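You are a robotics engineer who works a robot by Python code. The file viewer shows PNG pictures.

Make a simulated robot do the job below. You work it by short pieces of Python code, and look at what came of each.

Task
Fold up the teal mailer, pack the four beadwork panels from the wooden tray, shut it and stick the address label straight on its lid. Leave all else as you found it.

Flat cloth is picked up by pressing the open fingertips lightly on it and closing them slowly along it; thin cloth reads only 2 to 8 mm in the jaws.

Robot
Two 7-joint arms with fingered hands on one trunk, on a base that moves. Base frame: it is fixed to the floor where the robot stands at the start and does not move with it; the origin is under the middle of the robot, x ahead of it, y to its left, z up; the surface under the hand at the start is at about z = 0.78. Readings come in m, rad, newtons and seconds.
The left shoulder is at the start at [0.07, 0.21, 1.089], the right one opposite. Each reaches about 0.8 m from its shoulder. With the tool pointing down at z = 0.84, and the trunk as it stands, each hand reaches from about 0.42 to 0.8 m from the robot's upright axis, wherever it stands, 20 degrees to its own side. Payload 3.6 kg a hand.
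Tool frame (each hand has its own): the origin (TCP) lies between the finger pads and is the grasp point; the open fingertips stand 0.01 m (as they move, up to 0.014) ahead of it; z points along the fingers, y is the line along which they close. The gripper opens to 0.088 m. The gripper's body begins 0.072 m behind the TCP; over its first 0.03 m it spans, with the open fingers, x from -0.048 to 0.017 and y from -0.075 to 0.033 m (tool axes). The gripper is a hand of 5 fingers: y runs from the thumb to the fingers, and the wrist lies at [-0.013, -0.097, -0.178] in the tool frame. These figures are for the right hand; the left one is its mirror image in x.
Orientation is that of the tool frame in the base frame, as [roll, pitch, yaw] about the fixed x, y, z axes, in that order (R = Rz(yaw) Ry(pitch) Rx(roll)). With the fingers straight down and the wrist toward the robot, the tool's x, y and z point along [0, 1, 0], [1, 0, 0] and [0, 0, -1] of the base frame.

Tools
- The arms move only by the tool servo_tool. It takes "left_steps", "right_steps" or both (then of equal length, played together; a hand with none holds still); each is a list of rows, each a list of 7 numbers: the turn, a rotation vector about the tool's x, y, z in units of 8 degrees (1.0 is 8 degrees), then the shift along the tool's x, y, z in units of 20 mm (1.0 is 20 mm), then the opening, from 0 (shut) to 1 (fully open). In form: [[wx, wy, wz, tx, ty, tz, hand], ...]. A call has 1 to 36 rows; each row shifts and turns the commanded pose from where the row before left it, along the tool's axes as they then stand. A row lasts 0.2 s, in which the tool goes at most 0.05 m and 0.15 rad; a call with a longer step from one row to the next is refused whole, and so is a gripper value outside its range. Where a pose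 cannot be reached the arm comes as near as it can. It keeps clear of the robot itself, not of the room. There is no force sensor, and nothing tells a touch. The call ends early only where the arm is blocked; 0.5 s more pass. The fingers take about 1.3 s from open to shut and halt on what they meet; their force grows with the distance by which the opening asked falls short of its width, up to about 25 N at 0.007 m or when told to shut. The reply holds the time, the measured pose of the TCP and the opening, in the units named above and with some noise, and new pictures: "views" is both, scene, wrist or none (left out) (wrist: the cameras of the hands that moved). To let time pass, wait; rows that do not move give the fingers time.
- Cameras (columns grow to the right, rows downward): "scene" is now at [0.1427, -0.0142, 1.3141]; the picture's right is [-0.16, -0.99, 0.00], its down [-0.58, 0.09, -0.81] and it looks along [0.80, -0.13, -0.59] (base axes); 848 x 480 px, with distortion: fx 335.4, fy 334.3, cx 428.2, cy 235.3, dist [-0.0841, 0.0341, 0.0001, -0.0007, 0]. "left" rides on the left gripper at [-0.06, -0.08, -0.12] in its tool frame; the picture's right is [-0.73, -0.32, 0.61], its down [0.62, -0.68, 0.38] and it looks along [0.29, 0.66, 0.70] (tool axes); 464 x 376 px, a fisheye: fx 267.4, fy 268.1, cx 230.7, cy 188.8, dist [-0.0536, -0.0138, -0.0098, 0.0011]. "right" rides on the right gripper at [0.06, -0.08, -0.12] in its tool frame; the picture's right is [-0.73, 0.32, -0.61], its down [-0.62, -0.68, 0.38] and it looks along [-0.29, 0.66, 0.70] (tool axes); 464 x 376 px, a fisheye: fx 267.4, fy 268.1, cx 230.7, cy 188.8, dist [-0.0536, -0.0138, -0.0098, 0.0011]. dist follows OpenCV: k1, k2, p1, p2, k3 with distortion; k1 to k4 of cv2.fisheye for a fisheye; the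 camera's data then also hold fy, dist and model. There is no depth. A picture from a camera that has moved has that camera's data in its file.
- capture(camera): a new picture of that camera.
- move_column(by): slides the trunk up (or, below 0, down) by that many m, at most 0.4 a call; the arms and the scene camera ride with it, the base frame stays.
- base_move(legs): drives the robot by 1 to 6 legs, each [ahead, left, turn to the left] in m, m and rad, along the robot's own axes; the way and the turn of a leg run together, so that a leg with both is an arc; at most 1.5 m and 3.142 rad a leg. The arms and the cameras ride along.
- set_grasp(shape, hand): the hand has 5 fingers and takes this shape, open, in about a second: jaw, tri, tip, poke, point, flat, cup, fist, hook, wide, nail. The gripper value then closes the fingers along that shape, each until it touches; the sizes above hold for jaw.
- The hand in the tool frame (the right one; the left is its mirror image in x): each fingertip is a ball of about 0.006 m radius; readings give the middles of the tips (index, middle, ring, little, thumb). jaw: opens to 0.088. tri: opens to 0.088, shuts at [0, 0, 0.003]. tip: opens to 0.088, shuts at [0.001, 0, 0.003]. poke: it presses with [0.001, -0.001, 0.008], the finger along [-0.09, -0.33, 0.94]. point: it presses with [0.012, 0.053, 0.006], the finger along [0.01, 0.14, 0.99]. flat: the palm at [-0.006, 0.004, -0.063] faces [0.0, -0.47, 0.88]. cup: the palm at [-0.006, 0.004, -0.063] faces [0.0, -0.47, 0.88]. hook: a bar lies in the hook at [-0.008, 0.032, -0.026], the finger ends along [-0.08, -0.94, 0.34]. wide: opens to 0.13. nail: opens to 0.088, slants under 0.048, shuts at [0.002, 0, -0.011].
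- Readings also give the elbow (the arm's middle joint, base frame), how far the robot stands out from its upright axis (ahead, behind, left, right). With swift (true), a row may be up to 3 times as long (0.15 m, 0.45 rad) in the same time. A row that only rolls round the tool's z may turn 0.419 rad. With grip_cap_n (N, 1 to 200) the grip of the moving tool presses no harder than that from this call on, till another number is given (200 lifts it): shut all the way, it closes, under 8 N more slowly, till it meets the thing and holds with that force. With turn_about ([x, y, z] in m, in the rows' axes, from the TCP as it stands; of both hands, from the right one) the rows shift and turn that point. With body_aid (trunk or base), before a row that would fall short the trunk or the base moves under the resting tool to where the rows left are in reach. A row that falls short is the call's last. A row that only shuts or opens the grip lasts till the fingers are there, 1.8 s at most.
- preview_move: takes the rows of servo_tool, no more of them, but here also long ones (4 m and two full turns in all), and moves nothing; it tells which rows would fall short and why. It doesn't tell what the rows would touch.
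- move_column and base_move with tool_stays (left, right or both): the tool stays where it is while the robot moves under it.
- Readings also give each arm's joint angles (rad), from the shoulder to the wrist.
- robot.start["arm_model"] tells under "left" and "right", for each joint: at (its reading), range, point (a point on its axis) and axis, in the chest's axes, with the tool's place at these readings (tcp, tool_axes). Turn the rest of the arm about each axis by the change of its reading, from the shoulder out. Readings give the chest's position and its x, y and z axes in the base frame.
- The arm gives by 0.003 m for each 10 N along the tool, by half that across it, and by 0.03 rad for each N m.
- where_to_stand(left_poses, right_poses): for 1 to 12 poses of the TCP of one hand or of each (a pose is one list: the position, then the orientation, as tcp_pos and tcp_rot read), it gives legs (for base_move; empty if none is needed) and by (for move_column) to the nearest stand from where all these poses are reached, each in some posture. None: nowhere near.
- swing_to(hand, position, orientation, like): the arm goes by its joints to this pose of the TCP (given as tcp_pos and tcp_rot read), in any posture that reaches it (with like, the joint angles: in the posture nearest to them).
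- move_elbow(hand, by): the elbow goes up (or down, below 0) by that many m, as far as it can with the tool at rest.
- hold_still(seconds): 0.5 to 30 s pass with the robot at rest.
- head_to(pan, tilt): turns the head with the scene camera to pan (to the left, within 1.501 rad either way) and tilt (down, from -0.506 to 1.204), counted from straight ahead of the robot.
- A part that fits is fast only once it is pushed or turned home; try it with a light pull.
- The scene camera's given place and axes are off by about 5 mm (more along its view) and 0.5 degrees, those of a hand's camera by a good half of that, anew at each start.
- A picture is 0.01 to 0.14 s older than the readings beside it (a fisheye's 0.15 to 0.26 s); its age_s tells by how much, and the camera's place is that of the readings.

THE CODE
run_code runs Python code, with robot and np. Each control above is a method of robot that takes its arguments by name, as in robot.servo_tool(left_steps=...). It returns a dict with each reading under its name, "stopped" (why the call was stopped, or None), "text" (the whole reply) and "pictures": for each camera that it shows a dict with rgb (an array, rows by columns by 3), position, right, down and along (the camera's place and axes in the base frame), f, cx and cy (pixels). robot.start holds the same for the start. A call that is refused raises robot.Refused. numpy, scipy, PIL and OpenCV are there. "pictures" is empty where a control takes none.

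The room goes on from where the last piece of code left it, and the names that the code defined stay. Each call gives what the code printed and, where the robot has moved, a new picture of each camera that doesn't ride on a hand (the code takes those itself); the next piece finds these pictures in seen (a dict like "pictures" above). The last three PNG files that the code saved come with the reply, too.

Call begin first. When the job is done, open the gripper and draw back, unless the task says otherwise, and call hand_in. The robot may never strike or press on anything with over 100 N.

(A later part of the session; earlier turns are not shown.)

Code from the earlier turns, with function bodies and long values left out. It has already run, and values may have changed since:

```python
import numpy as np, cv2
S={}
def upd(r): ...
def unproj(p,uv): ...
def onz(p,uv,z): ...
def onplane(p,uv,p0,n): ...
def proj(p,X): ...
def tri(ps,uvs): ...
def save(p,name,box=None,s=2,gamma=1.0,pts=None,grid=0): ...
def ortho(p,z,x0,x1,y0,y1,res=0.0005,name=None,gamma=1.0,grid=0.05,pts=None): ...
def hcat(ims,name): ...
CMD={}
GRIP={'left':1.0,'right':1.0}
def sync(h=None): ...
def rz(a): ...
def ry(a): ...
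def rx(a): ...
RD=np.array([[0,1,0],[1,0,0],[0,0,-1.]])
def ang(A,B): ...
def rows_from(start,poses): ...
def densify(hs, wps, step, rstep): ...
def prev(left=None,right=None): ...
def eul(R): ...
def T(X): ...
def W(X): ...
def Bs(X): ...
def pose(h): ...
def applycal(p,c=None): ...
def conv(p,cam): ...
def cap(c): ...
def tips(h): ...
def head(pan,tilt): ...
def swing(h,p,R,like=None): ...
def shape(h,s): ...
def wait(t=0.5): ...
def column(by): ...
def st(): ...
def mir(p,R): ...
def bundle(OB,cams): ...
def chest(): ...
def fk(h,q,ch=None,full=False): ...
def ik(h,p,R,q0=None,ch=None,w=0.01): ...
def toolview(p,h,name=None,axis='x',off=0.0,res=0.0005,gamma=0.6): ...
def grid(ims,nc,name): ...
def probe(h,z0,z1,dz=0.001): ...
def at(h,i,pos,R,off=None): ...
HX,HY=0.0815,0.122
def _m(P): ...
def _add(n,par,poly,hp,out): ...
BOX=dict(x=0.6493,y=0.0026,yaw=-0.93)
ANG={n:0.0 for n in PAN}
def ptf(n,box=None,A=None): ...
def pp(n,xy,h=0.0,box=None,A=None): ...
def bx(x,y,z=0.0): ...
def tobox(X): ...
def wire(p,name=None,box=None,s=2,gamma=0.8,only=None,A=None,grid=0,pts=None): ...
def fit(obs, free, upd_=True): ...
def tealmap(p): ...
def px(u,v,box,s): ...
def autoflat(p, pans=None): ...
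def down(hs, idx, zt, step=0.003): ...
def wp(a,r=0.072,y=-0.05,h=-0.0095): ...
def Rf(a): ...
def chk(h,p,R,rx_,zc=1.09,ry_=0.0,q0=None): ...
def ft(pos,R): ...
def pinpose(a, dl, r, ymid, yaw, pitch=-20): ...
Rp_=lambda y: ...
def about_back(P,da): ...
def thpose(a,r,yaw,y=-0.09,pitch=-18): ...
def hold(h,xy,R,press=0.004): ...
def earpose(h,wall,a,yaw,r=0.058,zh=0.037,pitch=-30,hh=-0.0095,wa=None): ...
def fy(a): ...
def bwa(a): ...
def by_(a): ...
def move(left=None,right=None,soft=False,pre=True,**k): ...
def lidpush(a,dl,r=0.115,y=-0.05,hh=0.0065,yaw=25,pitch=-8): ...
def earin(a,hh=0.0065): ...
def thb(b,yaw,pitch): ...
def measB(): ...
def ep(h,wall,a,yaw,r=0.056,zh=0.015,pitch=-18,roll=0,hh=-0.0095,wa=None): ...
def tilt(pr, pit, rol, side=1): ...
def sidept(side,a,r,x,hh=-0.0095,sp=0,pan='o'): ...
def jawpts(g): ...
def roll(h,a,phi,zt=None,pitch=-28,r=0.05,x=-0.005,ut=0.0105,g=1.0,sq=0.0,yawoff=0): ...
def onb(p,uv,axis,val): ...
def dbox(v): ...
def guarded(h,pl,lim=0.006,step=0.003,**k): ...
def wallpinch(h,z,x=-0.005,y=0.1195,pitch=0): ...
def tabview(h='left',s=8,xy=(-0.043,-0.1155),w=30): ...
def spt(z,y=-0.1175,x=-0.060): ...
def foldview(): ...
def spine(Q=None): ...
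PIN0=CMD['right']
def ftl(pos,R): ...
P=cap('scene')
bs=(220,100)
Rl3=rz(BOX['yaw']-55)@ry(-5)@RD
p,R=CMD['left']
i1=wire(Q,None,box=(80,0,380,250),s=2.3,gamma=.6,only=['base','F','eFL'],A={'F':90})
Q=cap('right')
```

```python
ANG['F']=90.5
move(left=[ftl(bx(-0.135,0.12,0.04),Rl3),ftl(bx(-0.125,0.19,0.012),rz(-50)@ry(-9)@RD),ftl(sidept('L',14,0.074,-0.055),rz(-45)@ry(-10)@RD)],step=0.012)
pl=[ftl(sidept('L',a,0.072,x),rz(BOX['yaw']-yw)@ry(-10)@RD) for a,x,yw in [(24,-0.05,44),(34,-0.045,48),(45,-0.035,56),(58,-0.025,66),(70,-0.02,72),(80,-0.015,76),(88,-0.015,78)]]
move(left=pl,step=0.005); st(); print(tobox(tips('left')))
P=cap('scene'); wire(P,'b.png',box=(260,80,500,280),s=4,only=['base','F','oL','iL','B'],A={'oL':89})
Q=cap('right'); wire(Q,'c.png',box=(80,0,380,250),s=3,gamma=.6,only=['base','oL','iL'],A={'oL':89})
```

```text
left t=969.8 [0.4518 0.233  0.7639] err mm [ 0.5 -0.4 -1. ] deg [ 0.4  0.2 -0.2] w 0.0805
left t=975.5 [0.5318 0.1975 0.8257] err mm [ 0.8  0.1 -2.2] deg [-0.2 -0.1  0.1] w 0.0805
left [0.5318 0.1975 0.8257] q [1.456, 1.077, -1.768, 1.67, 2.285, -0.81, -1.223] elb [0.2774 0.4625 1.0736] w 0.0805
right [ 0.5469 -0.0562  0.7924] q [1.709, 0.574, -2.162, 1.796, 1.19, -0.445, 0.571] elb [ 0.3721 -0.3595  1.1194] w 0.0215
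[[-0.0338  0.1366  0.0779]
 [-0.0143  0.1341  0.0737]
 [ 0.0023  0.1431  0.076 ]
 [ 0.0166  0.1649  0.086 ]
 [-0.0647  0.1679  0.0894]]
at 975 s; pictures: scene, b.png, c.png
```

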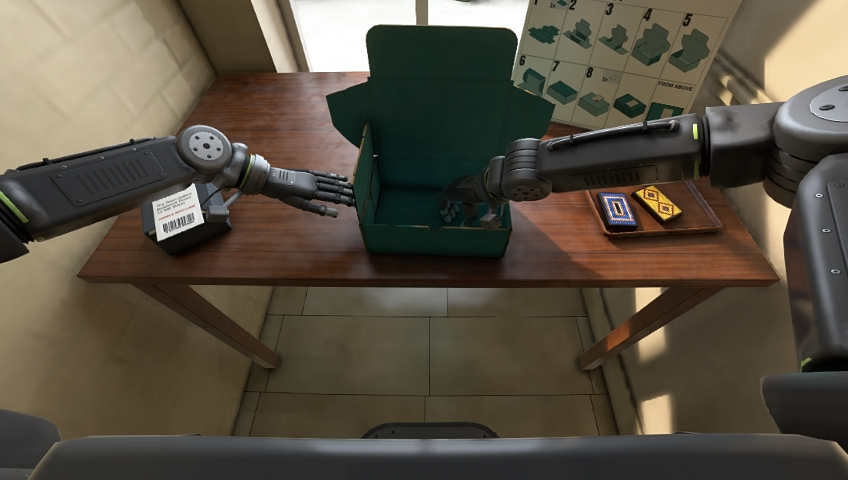

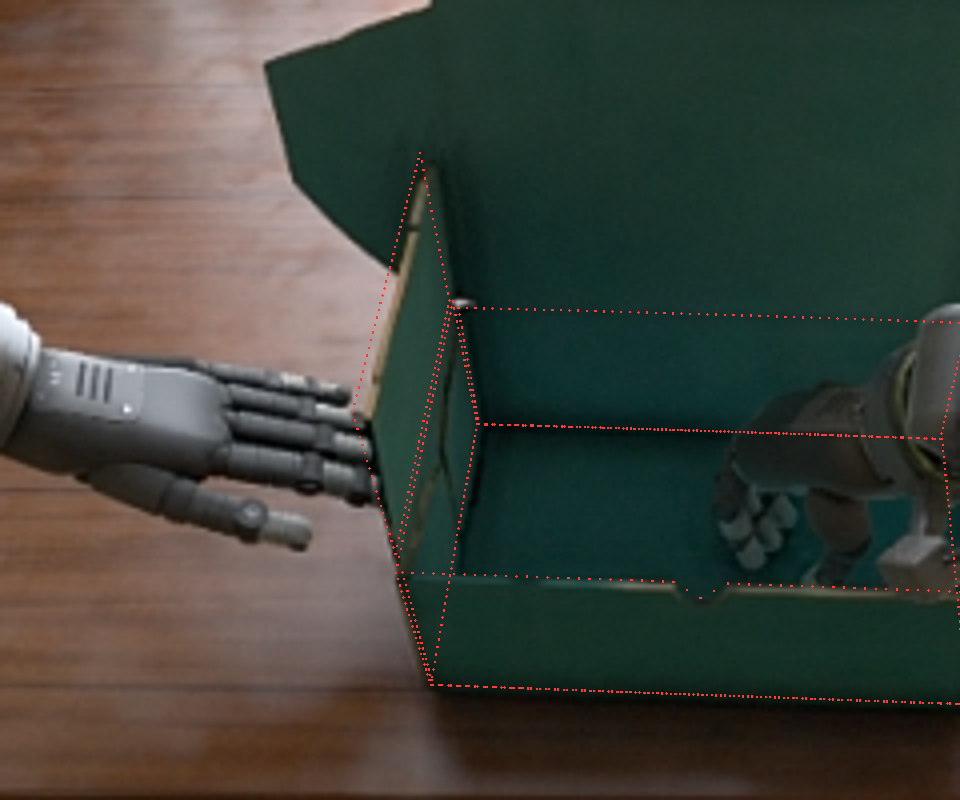

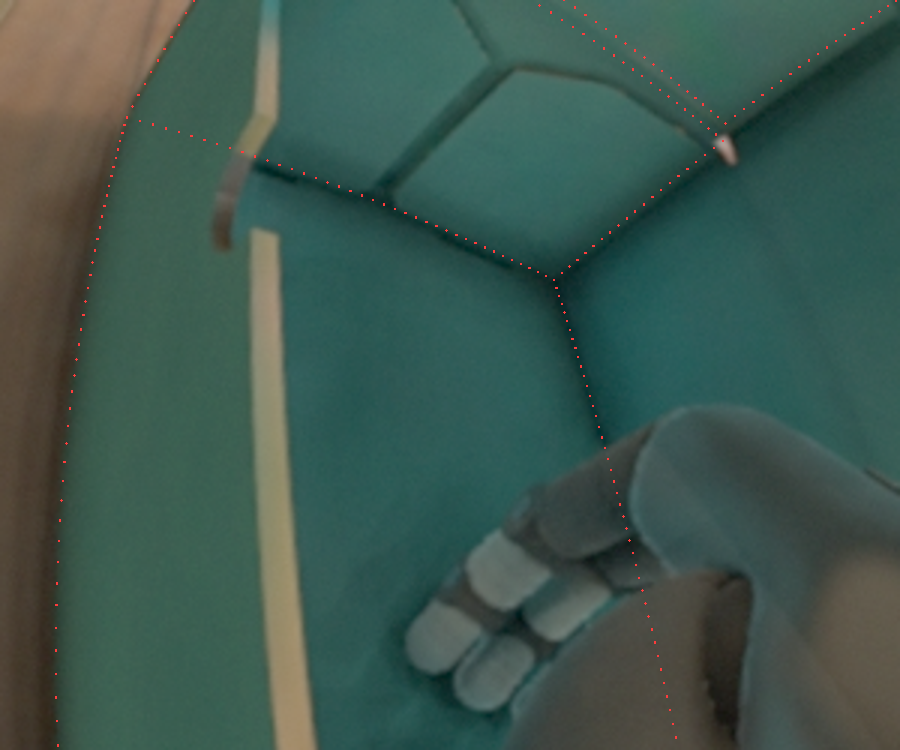

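```python
Rl2=rz(BOX['yaw']-78)@ry(-10)@RD
move(left=[ftl(sidept('L',a,0.074,-0.015),Rl2) for a in (75,60,48)],step=0.008)
p,R=CMD['left']; move(left=[(p+[0,0.06,0.03],R),(p+[0,0.10,0.11],R)],step=0.015)
shape('left','jaw')
P=cap('scene'); wire(P,'b.png',box=(220,80,460,280),s=4,only=['base','F','oL','iL','B'],A={'oL':48})
p0=roll('left',39,0,r=0.06,g=0.8,yawoff=18,pitch=-28)
pl=[roll('left',46,0,r=0.06,g=0.8,yawoff=17),roll('left',54,8,r=0.058,g=0.8,yawoff=14),roll('left',62,18,r=0.055,g=0.8,yawoff=11),roll('left',75,28,r=0.052,g=0.8,yawoff=6),roll('left',86,42,g=0.8,yawoff=2),roll('left',88,60,g=0.8)]
GRIP['left']=0.8
r=prev(left=[(p0[0]+[0,0.03,0.005],p0[1],0.8),p0]+pl+[roll('left',89,100,0.06),roll('left',89,140,0.042),roll('left',90,178,0.033)])
```

```text
left t=977.7 [0.534  0.2409 0.8033] err mm [ 0.6 -1.  -1.6] deg [-0.2 -0.1  0.1] w 0.0805
left t=981.3 [0.532  0.3405 0.9132] err mm [-1.3 -1.4 -1.7] deg [-0.2 -0.1  0.1] w 0.0805
left jaw [[-0.0048, 0.0518, 0.0016], [0.0092, 0.0552, 0.0022], [0.0242, 0.0559, -0.002], [0.0373, 0.0503, -0.0179], [-0.0087, -0.043, 0.0028]]
every row is in reach
left fingertips at the last pose, as now bent (base frame): [[0.567, -0.189, 0.822], [0.58, -0.195, 0.821], [0.594, -0.201, 0.825], [0.608, -0.201, 0.84], [0.599, -0.098, 0.815]]
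at 982 s; pictures: scene, b.png
```

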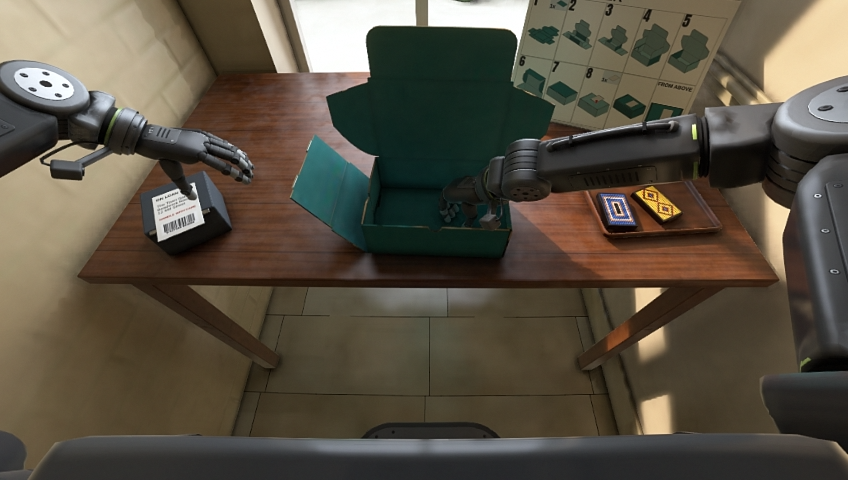

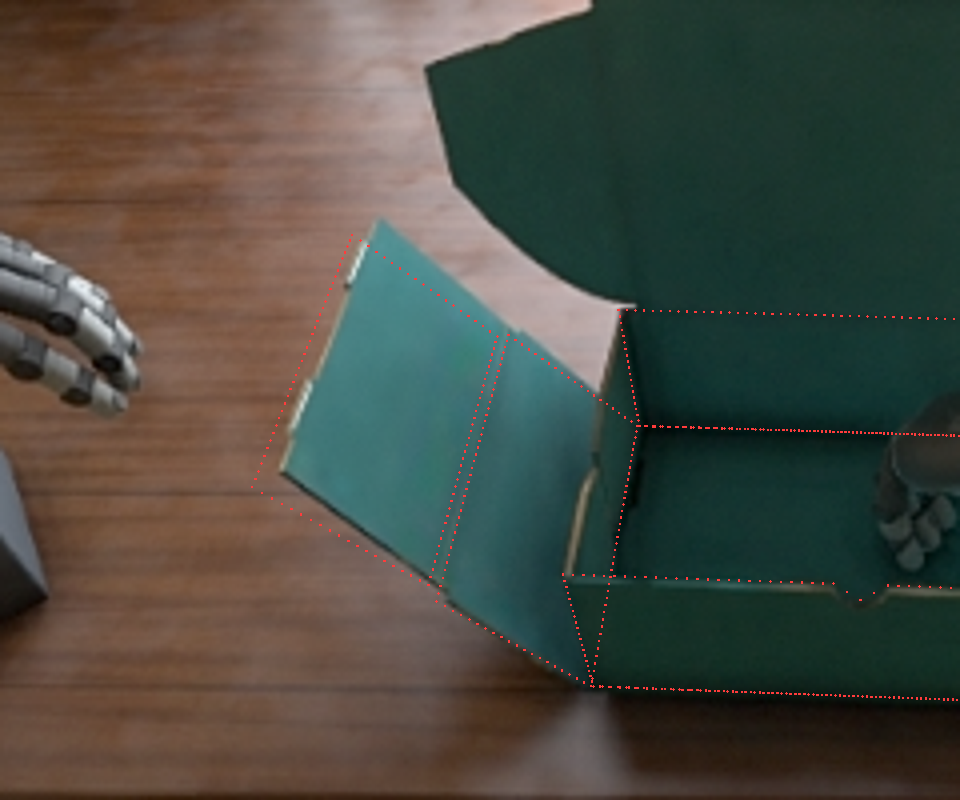

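```python
move(left=[(p0[0]+[0,0.025,0.008],p0[1],0.8),p0],step=0.012)
move(left=pl,step=0.005)
move(left=[roll('left',89,75,g=0.8,pitch=-28)],step=0.005)
ok=guarded('left',[roll('left',89,ph,zt,ut=0.012) for ph,zt in[(90,0.066),(105,0.058),(118,0.051),(128,0.047)]],grip_cap_n=200)
A_={'oL':89,'sL':64,'iL':64}
P=cap('scene'); wire(P,'b.png',box=(260,80,500,280),s=4,only=['base','F','oL','iL','B'],A=A_)
Q=cap('right'); Q2=cap('left'); hcat([wire(Q,None,box=(80,0,380,250),s=2.3,gamma=.6,only=['base','oL','iL'],A=A_),wire(Q2,None,s=1.5,gamma=.7,only=['oL'],A=A_)],'c.png')
```

```text
left t=984.9 [0.5574 0.2615 0.8542] err mm [-1.4 -2.3 -0.4] deg [ 0.2  0.  -0.1] w 0.0695
left t=993.9 [0.5624 0.1056 0.8925] err mm [ 0.2 -0.2  1. ] deg [0.1 0.2 0.3] w 0.0688
left t=995.3 [0.5625 0.0933 0.88  ] err mm [ 0.8 -2.2  0.6] deg [-0.2  0.2 -0.1] w 0.0711
0 err [-0.2 -0.9 -0.2] w 0.0612 g 0.0601 mid [0.0043 0.0697 0.1002] th [-0.0059  0.1343  0.067 ]
1 err [ 0.1 -0.9  0.5] w 0.0602 g 0.0601 mid [0.0054 0.0661 0.0875] th [-0.0048  0.1348  0.0608]
2 err [ 0.3 -2.1  0.4] w 0.0572 g 0.0557 mid [0.0041 0.0679 0.0753] th [-0.0046  0.1333  0.0527]
3 err [-0.5 -1.8  1. ] w 0.046 g 0.0514 mid [0.0038 0.0732 0.0668] th [-0.0051  0.1297  0.0509]
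at 1001 s; pictures: scene, b.png, c.png
```

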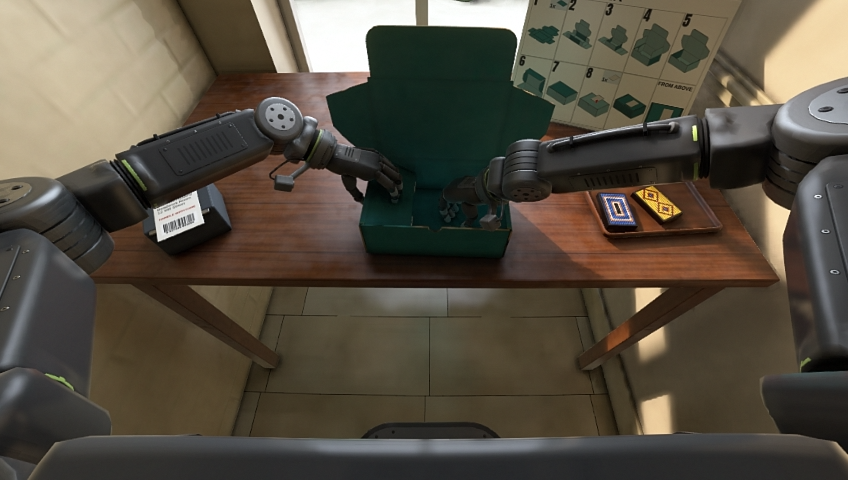

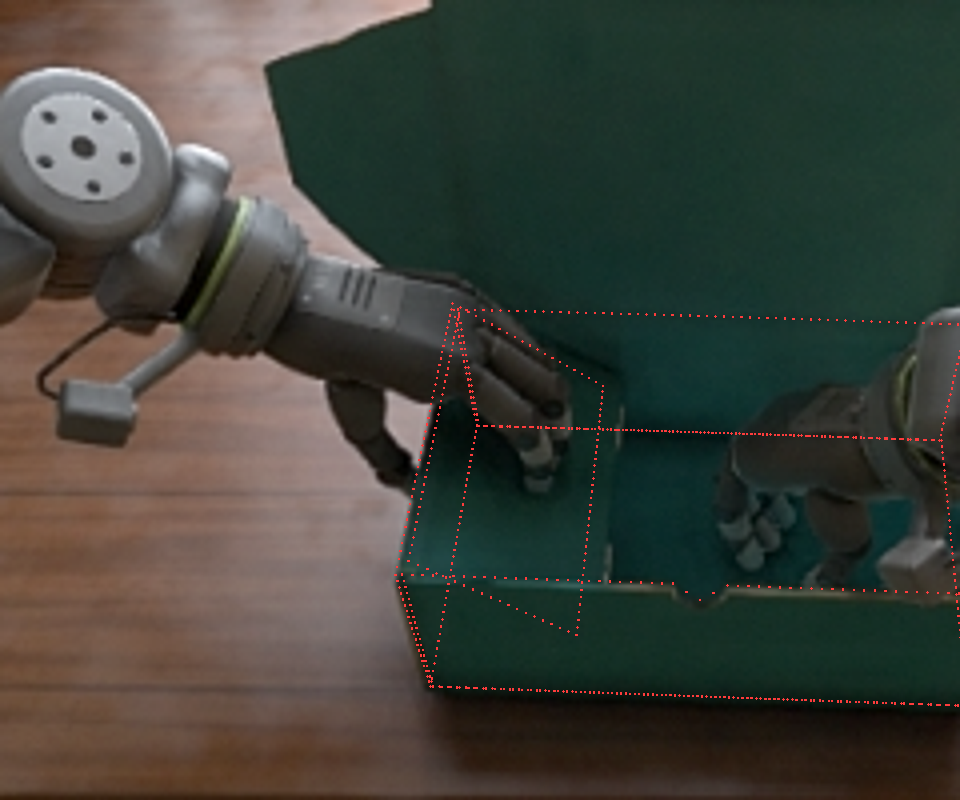

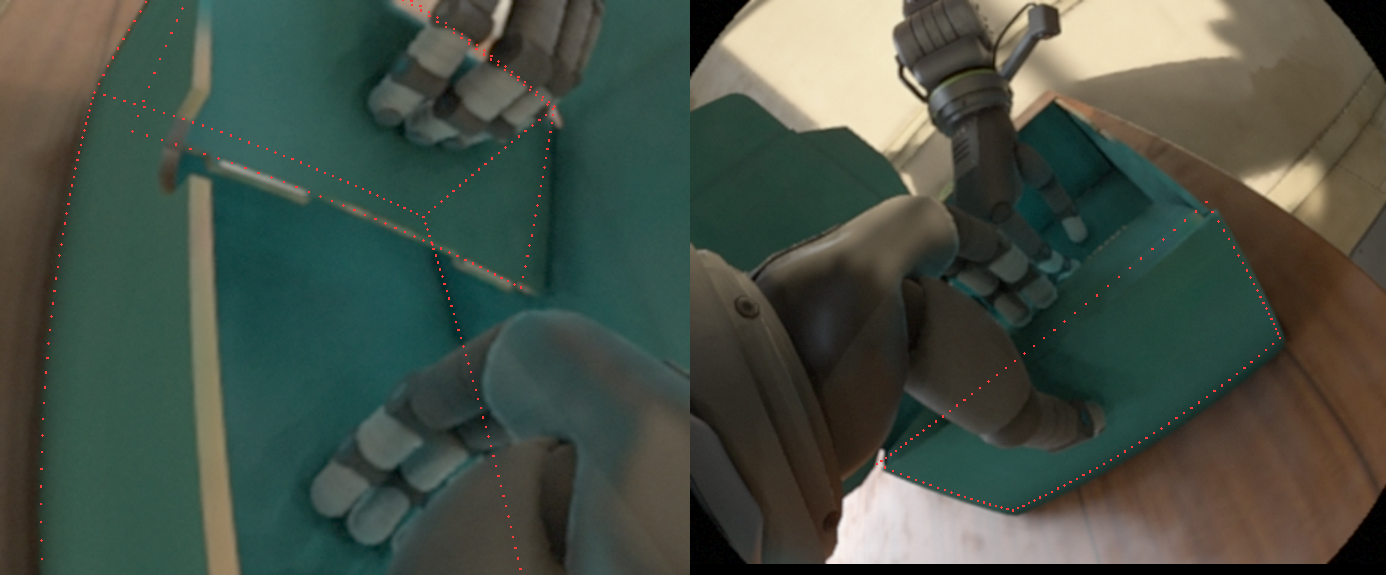

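```python
ok=guarded('left',[roll('left',90,ph,zt,ut=0.011) for ph,zt in[(140,0.043),(150,0.040),(160,0.036),(170,0.034)]])
def tabs(h,side,s=5):
    Q=cap(h); sg=1 if side=='L' else -1; u,v=proj(Q,[bx(0,sg*0.114,0.012)])[0]; return save(Q,None,box=(u-70,v-50,u+70,v+50),s=s,gamma=.5)
ims=[tabs('right','L')]
if ok:
    ok=guarded('left',[roll('left',90,180,0.032,ut=0.010)]); wait(0.7); ims.append(tabs('right','L'))
hcat(ims,'c.png')
Q2=cap('left'); save(Q2,'a.png',s=2,gamma=.7)
```

```text
0 err [-1.4 -0.7  1.4] w 0.0415 g 0.0445 mid [0.0033 0.0777 0.0573] th [-0.0062  0.1316  0.0474]
1 err [ 0.3 -0.8  0.8] w 0.0368 g 0.0377 mid [0.0049 0.082  0.0508] th [-0.0053  0.1316  0.0437]
2 err [-0.8 -0.8  2. ] w 0.0294 g 0.0303 mid [0.0024 0.092  0.047 ] th [-0.0056  0.1304  0.0409]
3 err [ 0.1 -0.   0.9] w 0.0213 g 0.0221 mid [0.0042 0.0991 0.0415] th [-0.005   0.1303  0.0383]
0 err [ 0.  -2.   4.6] w 0.0197 g 0.0123 mid [0.0042 0.1008 0.0422] th [-0.0047  0.1302  0.0398]
at 1007 s; pictures: scene, c.png, a.png
```

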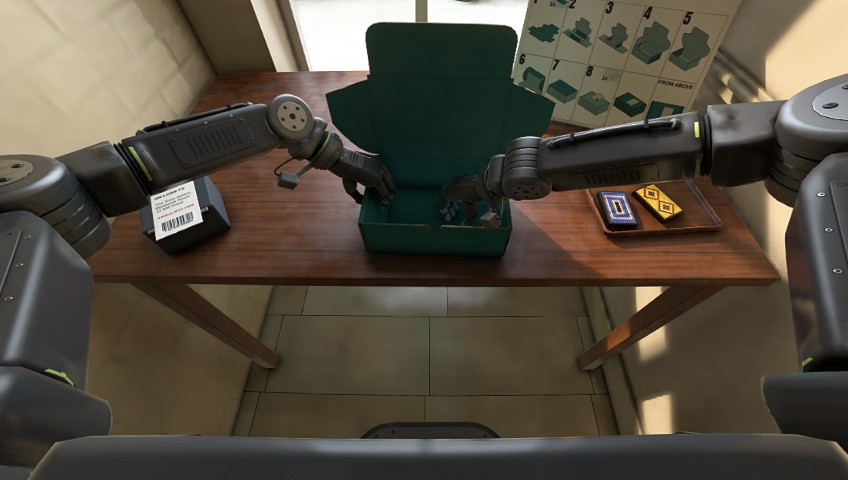

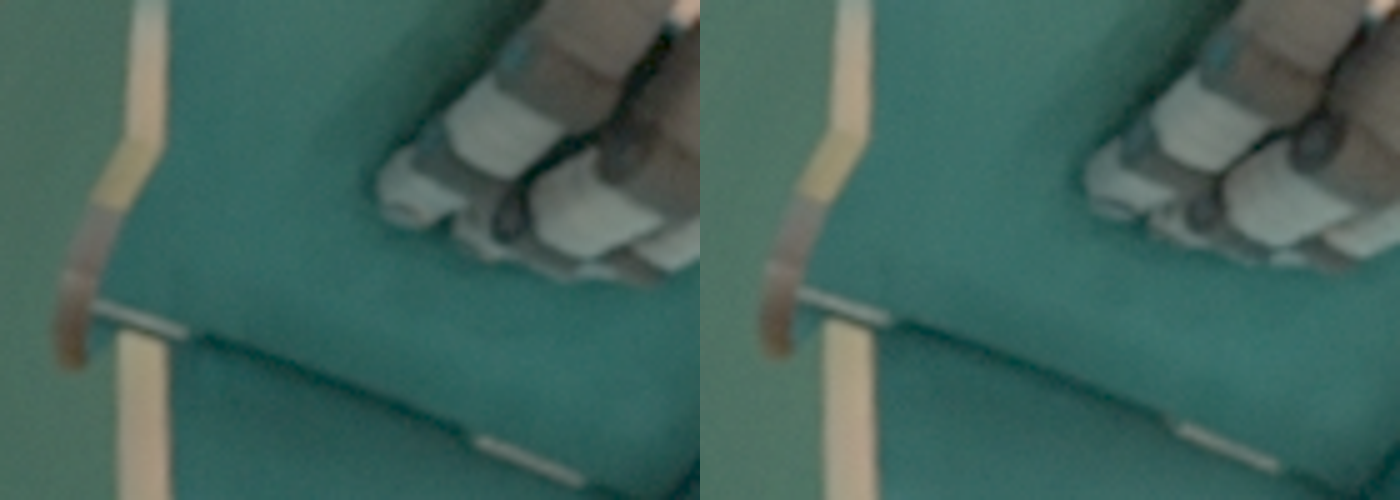

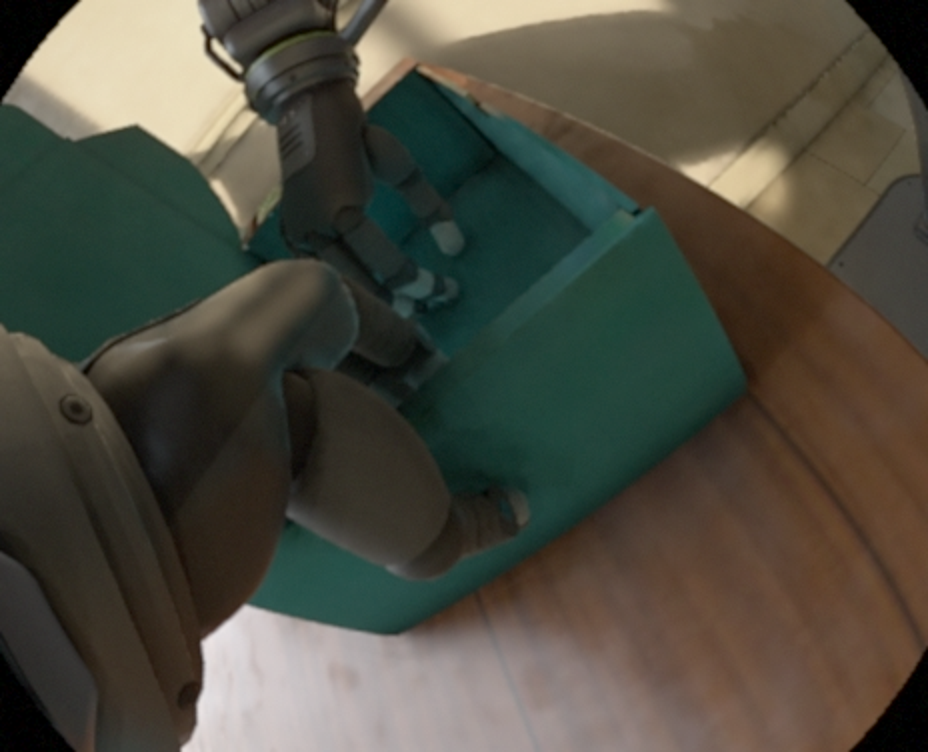

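```python
p,R=CMD['left']
move(left=[(p+[0,0,0.004],R)],quiet=True)
GRIP['left']=0.42; move(left=[(*CMD['left'],0.42)]); wait(0.5)
guarded('left',[(*wallpinch('left',0.034,y=0.113),0.42),(*wallpinch('left',0.027,y=0.113),0.42),(*wallpinch('left',0.022,y=0.113),0.42)],lim=0.005)
ims=[tabs('right','L')]
guarded('left',[(*wallpinch('left',0.022,y=0.1145),0.27),(*wallpinch('left',0.0225,y=0.117),0.19),(*wallpinch('left',0.023,y=0.1185),0.12),(*wallpinch('left',0.0235,y=0.1195),0.05)],lim=0.006); wait(0.7)
print(S['left_gripper_width'],np.round(tobox(tips('left'))[[0,1,4]],4).tolist())
ims.append(tabs('right','L')); hcat(ims,'c.png')
```

```text
left t=1008.6 [0.5633 0.101  0.8245] err mm [ 1.3 -1.2  0.3] deg [ 0.1 -0.1 -0.2] w 0.0391
0 err [ 0.8  0.1 -1.2] w 0.0364 g 0.037 mid [0.005  0.0877 0.0285] th [-0.0044  0.1379  0.0299]
1 err [ 0.3 -1.4 -1. ] w 0.0356 g 0.037 mid [0.0046 0.0862 0.0218] th [-0.0048  0.1364  0.023 ]
2 err [ 0.  -0.5 -0.2] w 0.0351 g 0.037 mid [0.0051 0.0888 0.0178] th [-0.0051  0.1373  0.0188]
0 err [-0.5 -0.8 -1.6] w 0.0282 g 0.0238 mid [0.0038 0.0924 0.0182] th [-0.0052  0.1283  0.0194]
1 err [-0.3  1.7 -2.5] w 0.0199 g 0.0167 mid [0.0041 0.1021 0.0181] th [-0.0055  0.1297  0.0191]
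2 err [-1.2  1.2 -3.8] w 0.0141 g 0.0106 mid [0.0028 0.107  0.0176] th [-0.0069  0.126   0.019 ]
3 err [-2.3 -0.3 -2.9] w 0.0085 g 0.0044 mid [0.0013 0.1089 0.0181] th [-0.0071  0.1262  0.0197]
0.0096 [[-0.0122, 0.1089, 0.0177], [0.0019, 0.1094, 0.0184], [-0.007, 0.1261, 0.02]]
at 1018 s; pictures: scene, c.png
```

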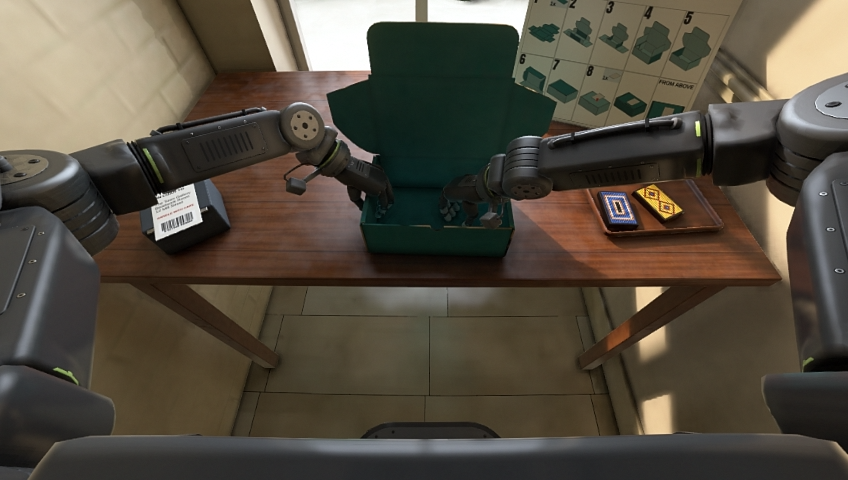

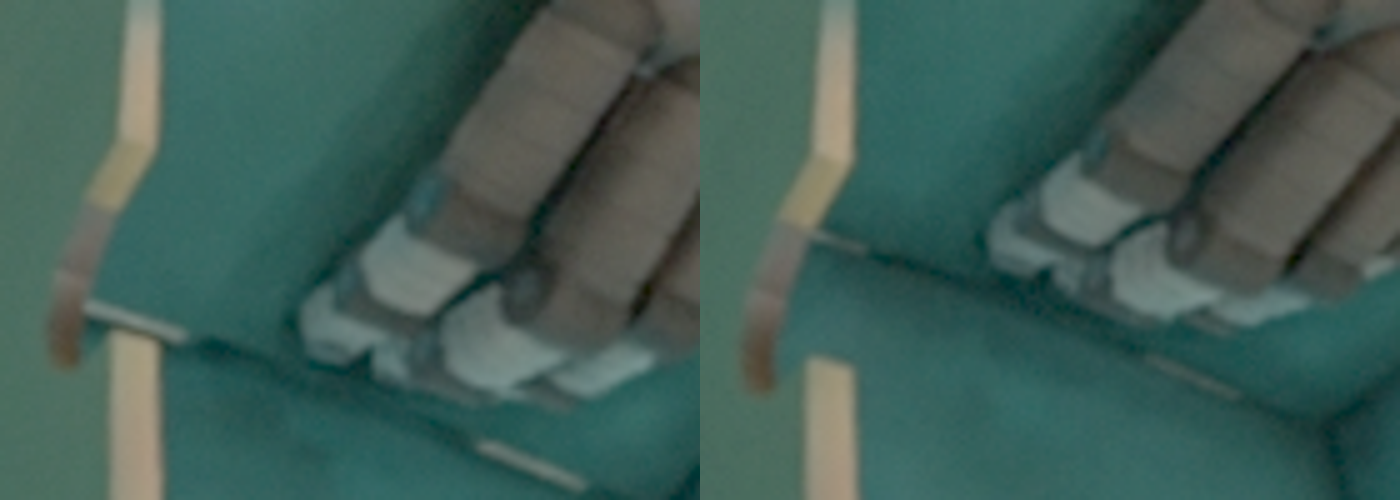

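```python
GRIP['left']=0.2; move(left=[(*wallpinch('left',0.022,y=0.1185),0.2)]); wait(0.5)
ims=[tabs('right','L')]
GRIP['left']=0.5; move(left=[(*wallpinch('left',0.024,y=0.1185),0.5)]); wait(0.5)
move(left=[wallpinch('left',0.115,y=0.1185)],step=0.012); wait(1.5)
ims.append(tabs('right','L')); hcat(ims,'c.png')
Q2=cap('left'); Q=cap('right'); hcat([save(Q2,None,s=1.5,gamma=.6),save(Q,None,s=1.5,gamma=.6)],'a.png')
```

```text
left t=1018.3 [0.5611 0.1006 0.8033] err mm [-0.8 -0.6 -1.7] deg [ 0.1 -0.  -0.2] w 0.0172
left t=1019.6 [0.5614 0.1016 0.8056] err mm [-0.6  0.4 -1.4] deg [ 0.1 -0.  -0.1] w 0.0417
left t=1022.3 [0.5611 0.1017 0.8981] err mm [-0.8  0.5  0.1] deg [ 0.1 -0.  -0.1] w 0.0427
at 1024 s; pictures: scene, c.png, a.png
```

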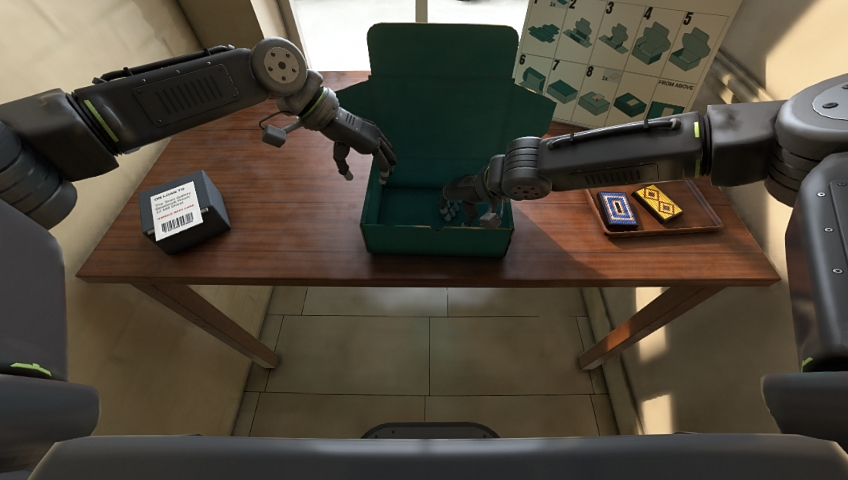

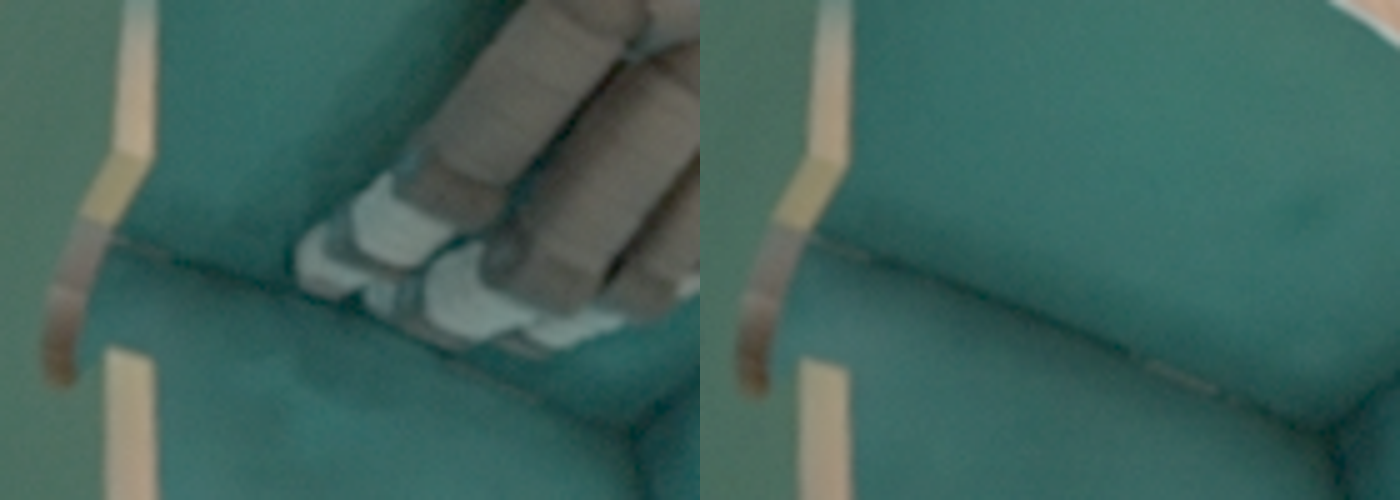

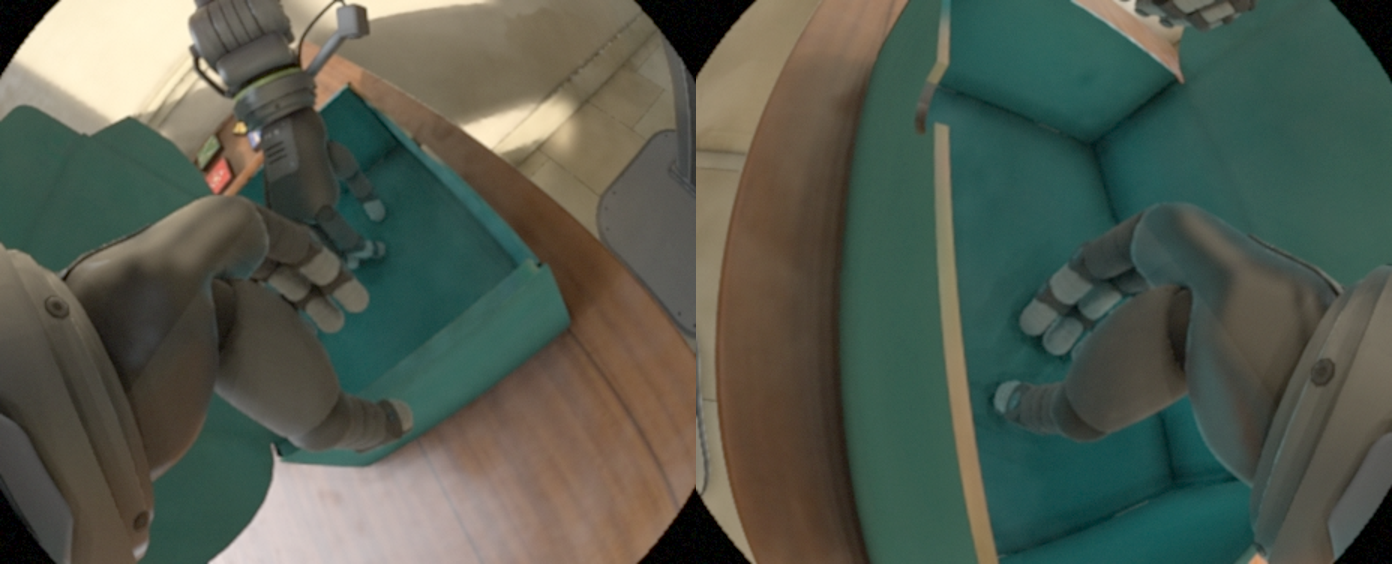

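```python
move(left=[(bx(-0.01,0.13,0.135),rz(BOX['yaw']-80)@RD,0.25)],step=0.02)
p,R=CMD['right']; move(right=[(p+[0,0,0.012],R),(p+[0,0,0.115],R)],step=0.015)
move(right=[(bx(-0.01,-0.20,0.15),rz(BOX['yaw']+85)@RD)],step=0.02)
P=cap('scene'); bs=(340,130); ANG.update(oL=90,sL=90,iL=90,eFL=90,eBL=90)
wire(P,'b.png',box=(340,130,540,280),s=5,only=['base','F','oL','oR','B'])
Q=cap('right'); wire(Q,'c.png',s=2,gamma=.6,only=['base','F','oR','sR'])
```

```text
left t=1024.8 [0.5566 0.1118 0.9174] err mm [-1.  -1.2 -0.6] deg [ 0.1 -0.2  0.1] w 0.0243
right t=1027.7 [ 0.5464 -0.0551  0.9018] err mm [-0.1  1.6 -1. ] deg [-0.1  0.1 -0.1] w 0.021
right t=1030.1 [ 0.5425 -0.2152  0.9328] err mm [ 2.3  1.4 -0.2] deg [ 0.1 -0.1  0.3] w 0.021
at 1030 s; pictures: scene, b.png, c.png
```

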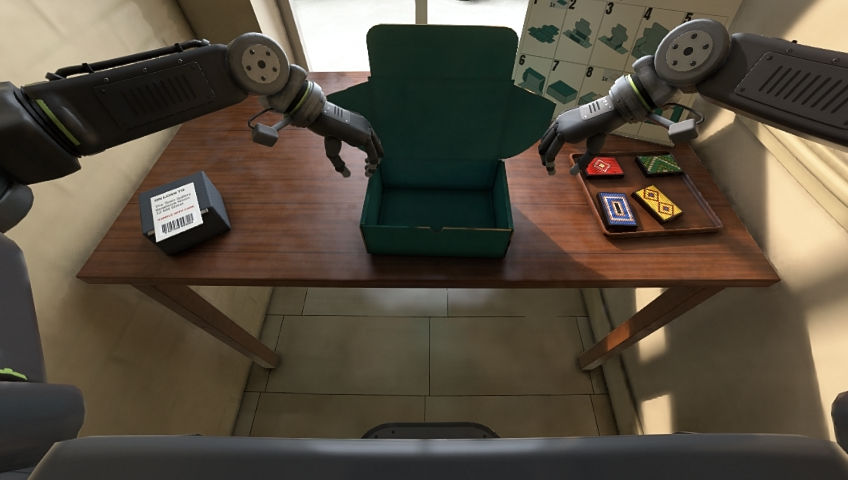

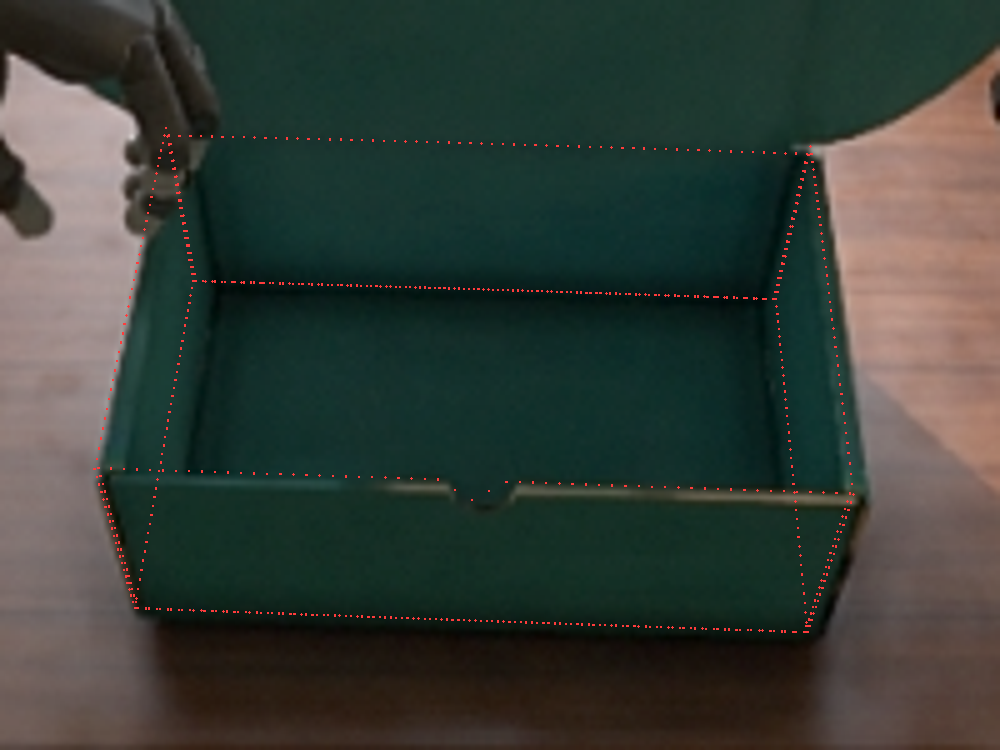

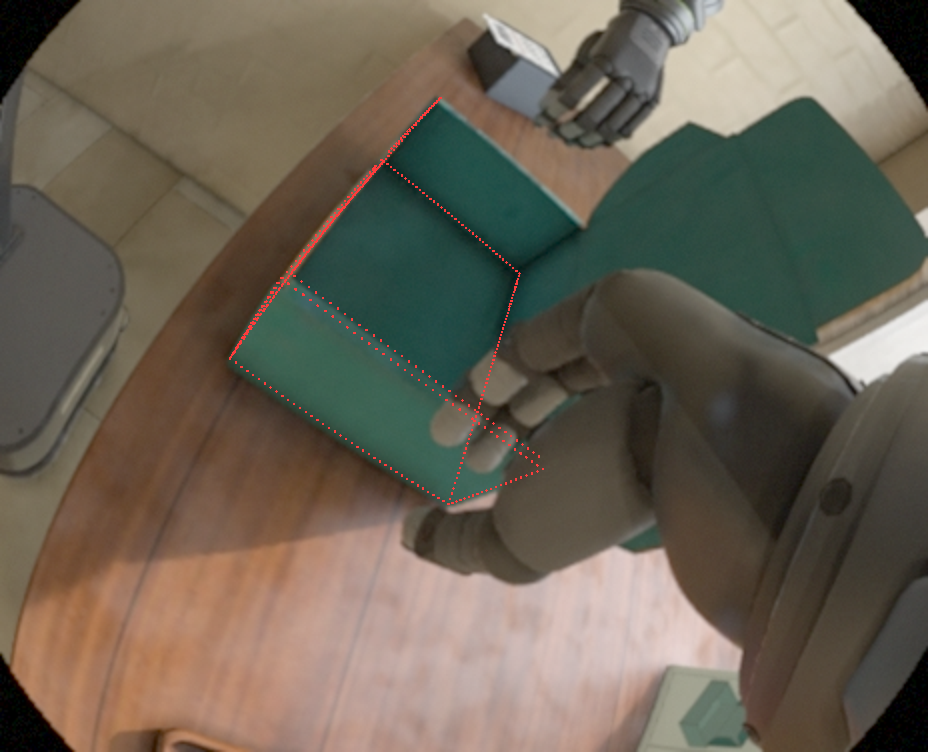

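```python
BOX['y']-=0.003; BOX['x']-=0.001
Rv=rz(BOX['yaw']-80)@ry(-5)@RD
move(left=[(bx(-0.012,0.025,0.125),Rv),(bx(-0.012,0.025,0.07),Rv)],step=0.02); wait(0.5)
ims=[tabs('left','R')]
Rr=rz(BOX['yaw']+90)@RD; fm=np.array([-0.004,np.array(S['right_fingertips'])[:3,1].mean(),np.array(S['right_fingertips'])[:2,2].mean()]); print(fm)
def spr(z): return (bx(-0.005,-0.1175,z)-Rr@fm,Rr)
move(right=[spr(0.125),spr(0.098)],step=0.012)
for z in (0.092,0.088,0.084):
    move(right=[spr(z)],step=0.002,quiet=True); print(z,np.round((pose('right')[0]-CMD['right'][0])*1000,1),np.round(tobox(tips('right'))[[0,1,4]],4).tolist())
wait(1.0); ims.append(tabs('left','R'))
move(right=[spr(0.098)],step=0.003); move(right=[spr(0.13)],step=0.015); wait(1.0)
ims.append(tabs('left','R')); hcat([i.resize((560,400)) for i in ims],'c.png')
```

```text
left t=1032.8 [0.5488 0.0048 0.8531] err mm [-0.2 -0.4  0.1] deg [0.3 0.1 0. ] w 0.0212
[-0.004   0.0172  0.0034]
right t=1036.4 [ 0.5446 -0.155   0.8849] err mm [ 1.1 -0.6  0.5] deg [0.  0.2 0. ] w 0.021
0.092 [ 1.9 -0.2  0.6] [[-0.012, -0.1176, 0.0926], [0.0023, -0.1181, 0.0926], [-0.0068, -0.1528, 0.0927]]
0.088 [1.6 1.  2.6] [[-0.0124, -0.1181, 0.0907], [0.002, -0.1169, 0.0906], [-0.0072, -0.1515, 0.0907]]
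0.084 [0.8 1.4 6.1] [[-0.0135, -0.1185, 0.0912], [0.0011, -0.1165, 0.0902], [-0.008, -0.1512, 0.09]]
right t=1041.4 [ 0.5453 -0.1539  0.8856] err mm [1.7 0.5 1.2] deg [ 0.   0.2 -0.1] w 0.0206
right t=1042.4 [ 0.5453 -0.1519  0.9161] err mm [ 1.7  2.5 -0.3] deg [0.  0.1 0. ] w 0.0206
at 1043 s; pictures: scene, c.png
```

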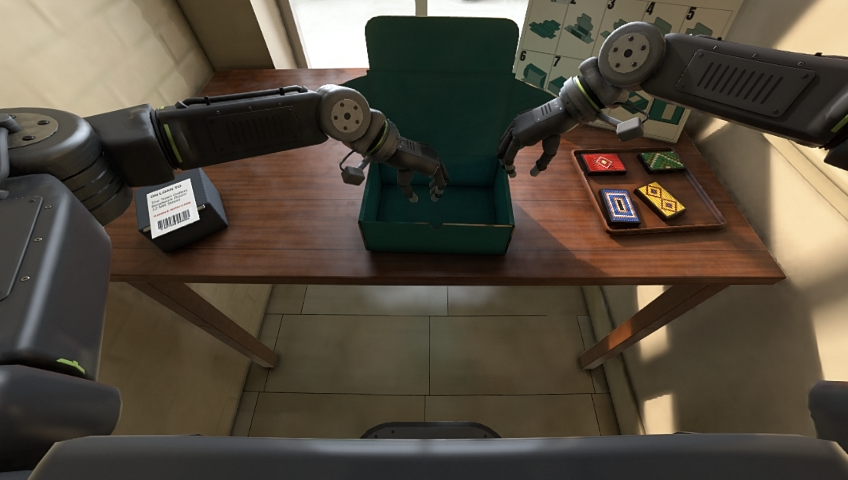

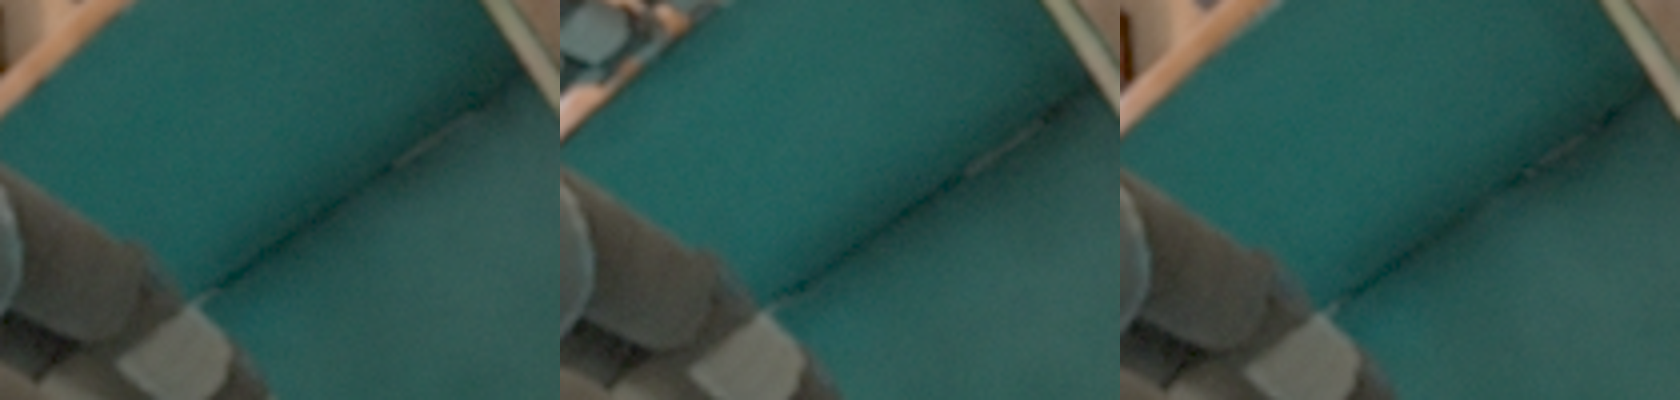

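```python
move(left=[(bx(-0.012,0.03,0.13),Rv),([0.54,0.24,0.93],rz(-70)@RD)],right=[([0.54,-0.22,0.94],rz(70)@RD),([0.56,-0.33,0.94],rz(35)@RD)],step=0.02)
r=upd(robot.base_move(legs=[[0.085,0,0]],tool_stays='both')); print(r['stopped']); sync(); print(chest()[0])
move(right=[([0.66,-0.40,0.92],rz(0)@RD,1.0)],step=0.025); wait(0.5); st()
Qa=cap('right'); save(Qa,'c.png',s=2.2,gamma=.8)
```

```text
left t=1047.2 [0.5409 0.2397 0.9305] err mm [ 0.9 -0.3  0.5] deg [ 0.3 -0.2 -0. ] w 0.0212
right t=1047.2 [ 0.5627 -0.3296  0.9396] err mm [ 2.7  0.4 -0.4] deg [0.1 0.1 0.1] w 0.0205
None
[ 0.1219 -0.0033  1.0929]
right t=1051.4 [ 0.661  -0.3997  0.9205] err mm [1.  0.3 0.5] deg [-0.  -0.  -0.1] w 0.0814
left [0.539  0.2392 0.9311] q [1.714, 1.396, -1.67, 2.1, 1.957, -1.04, -0.602] elb [0.2741 0.5014 1.1018] w 0.0212
right [ 0.6613 -0.3999  0.9209] q [1.876, 1.328, -1.909, 1.784, 1.309, -0.935, 0.548] elb [ 0.2839 -0.5036  1.1128] w 0.0815
at 1052 s; pictures: scene, c.png
```

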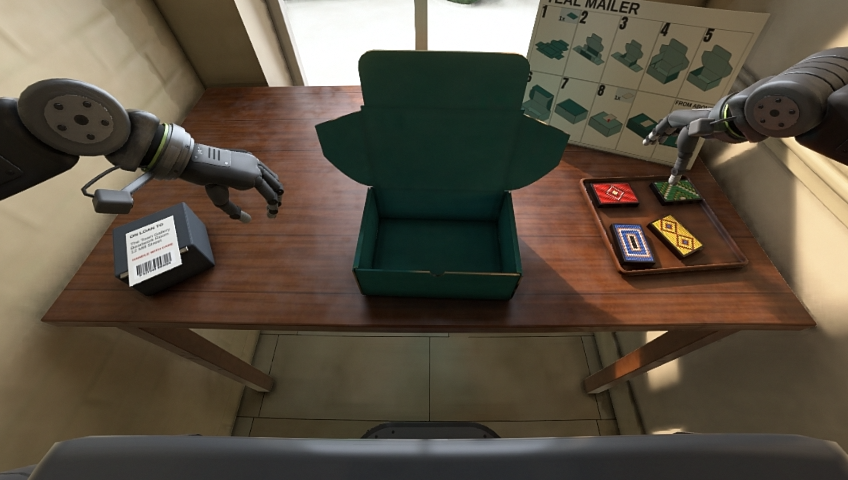

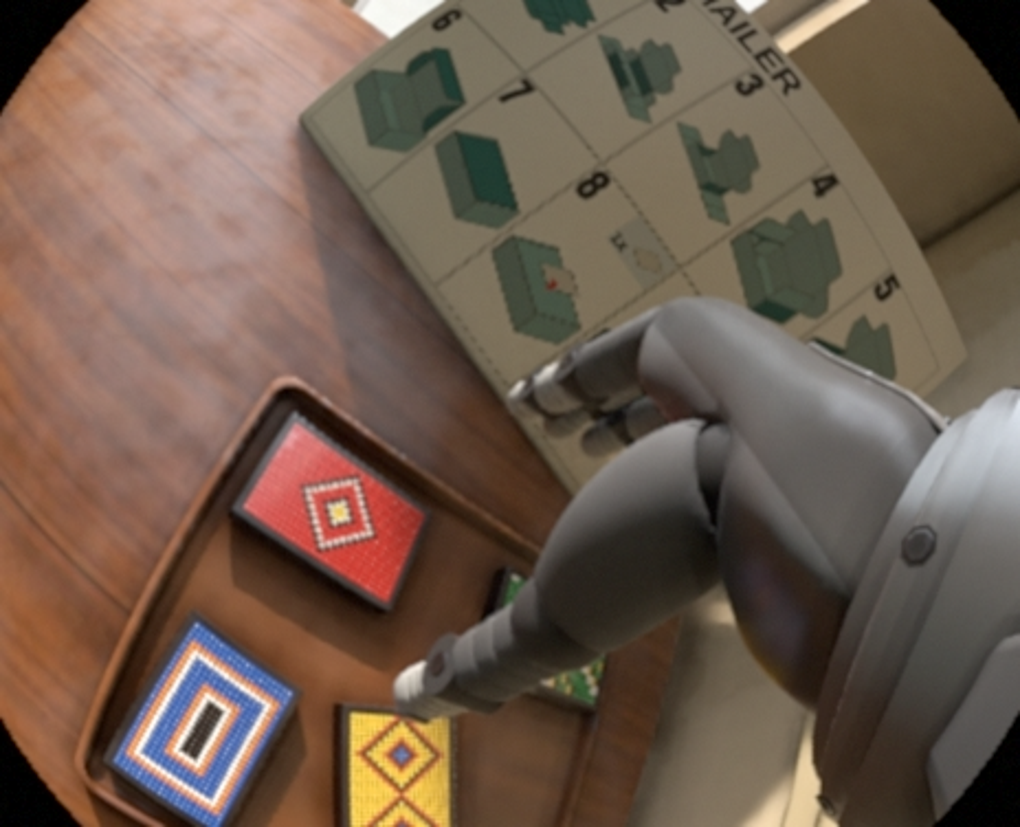

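```python
move(right=[([0.60,-0.47,0.94],rz(30)@RD,1.0)],step=0.025); wait(0.5)
Qb=cap('right')
def avg(c,n=3):
    Qs=[cap(c) for i in range(n)]; Q=dict(Qs[0]); Q['rgb']=np.mean([q['rgb'] for q in Qs],0).astype(np.uint8); return Q
Qb=avg('right'); save(Qb,'c.png',s=2.2,gamma=.8)
hcat([ortho(q,0.80,0.49,0.78,-0.62,-0.31,res=0.0005,gamma=.8) for q in (Qa,Qb)],'a.png')
```

```text
right t=1055.5 [ 0.601 -0.47   0.94 ] err mm [1. 0. 0.] deg [ 0.1 -0.4  0.1] w 0.0818
at 1056 s; pictures: scene, c.png, a.png
```

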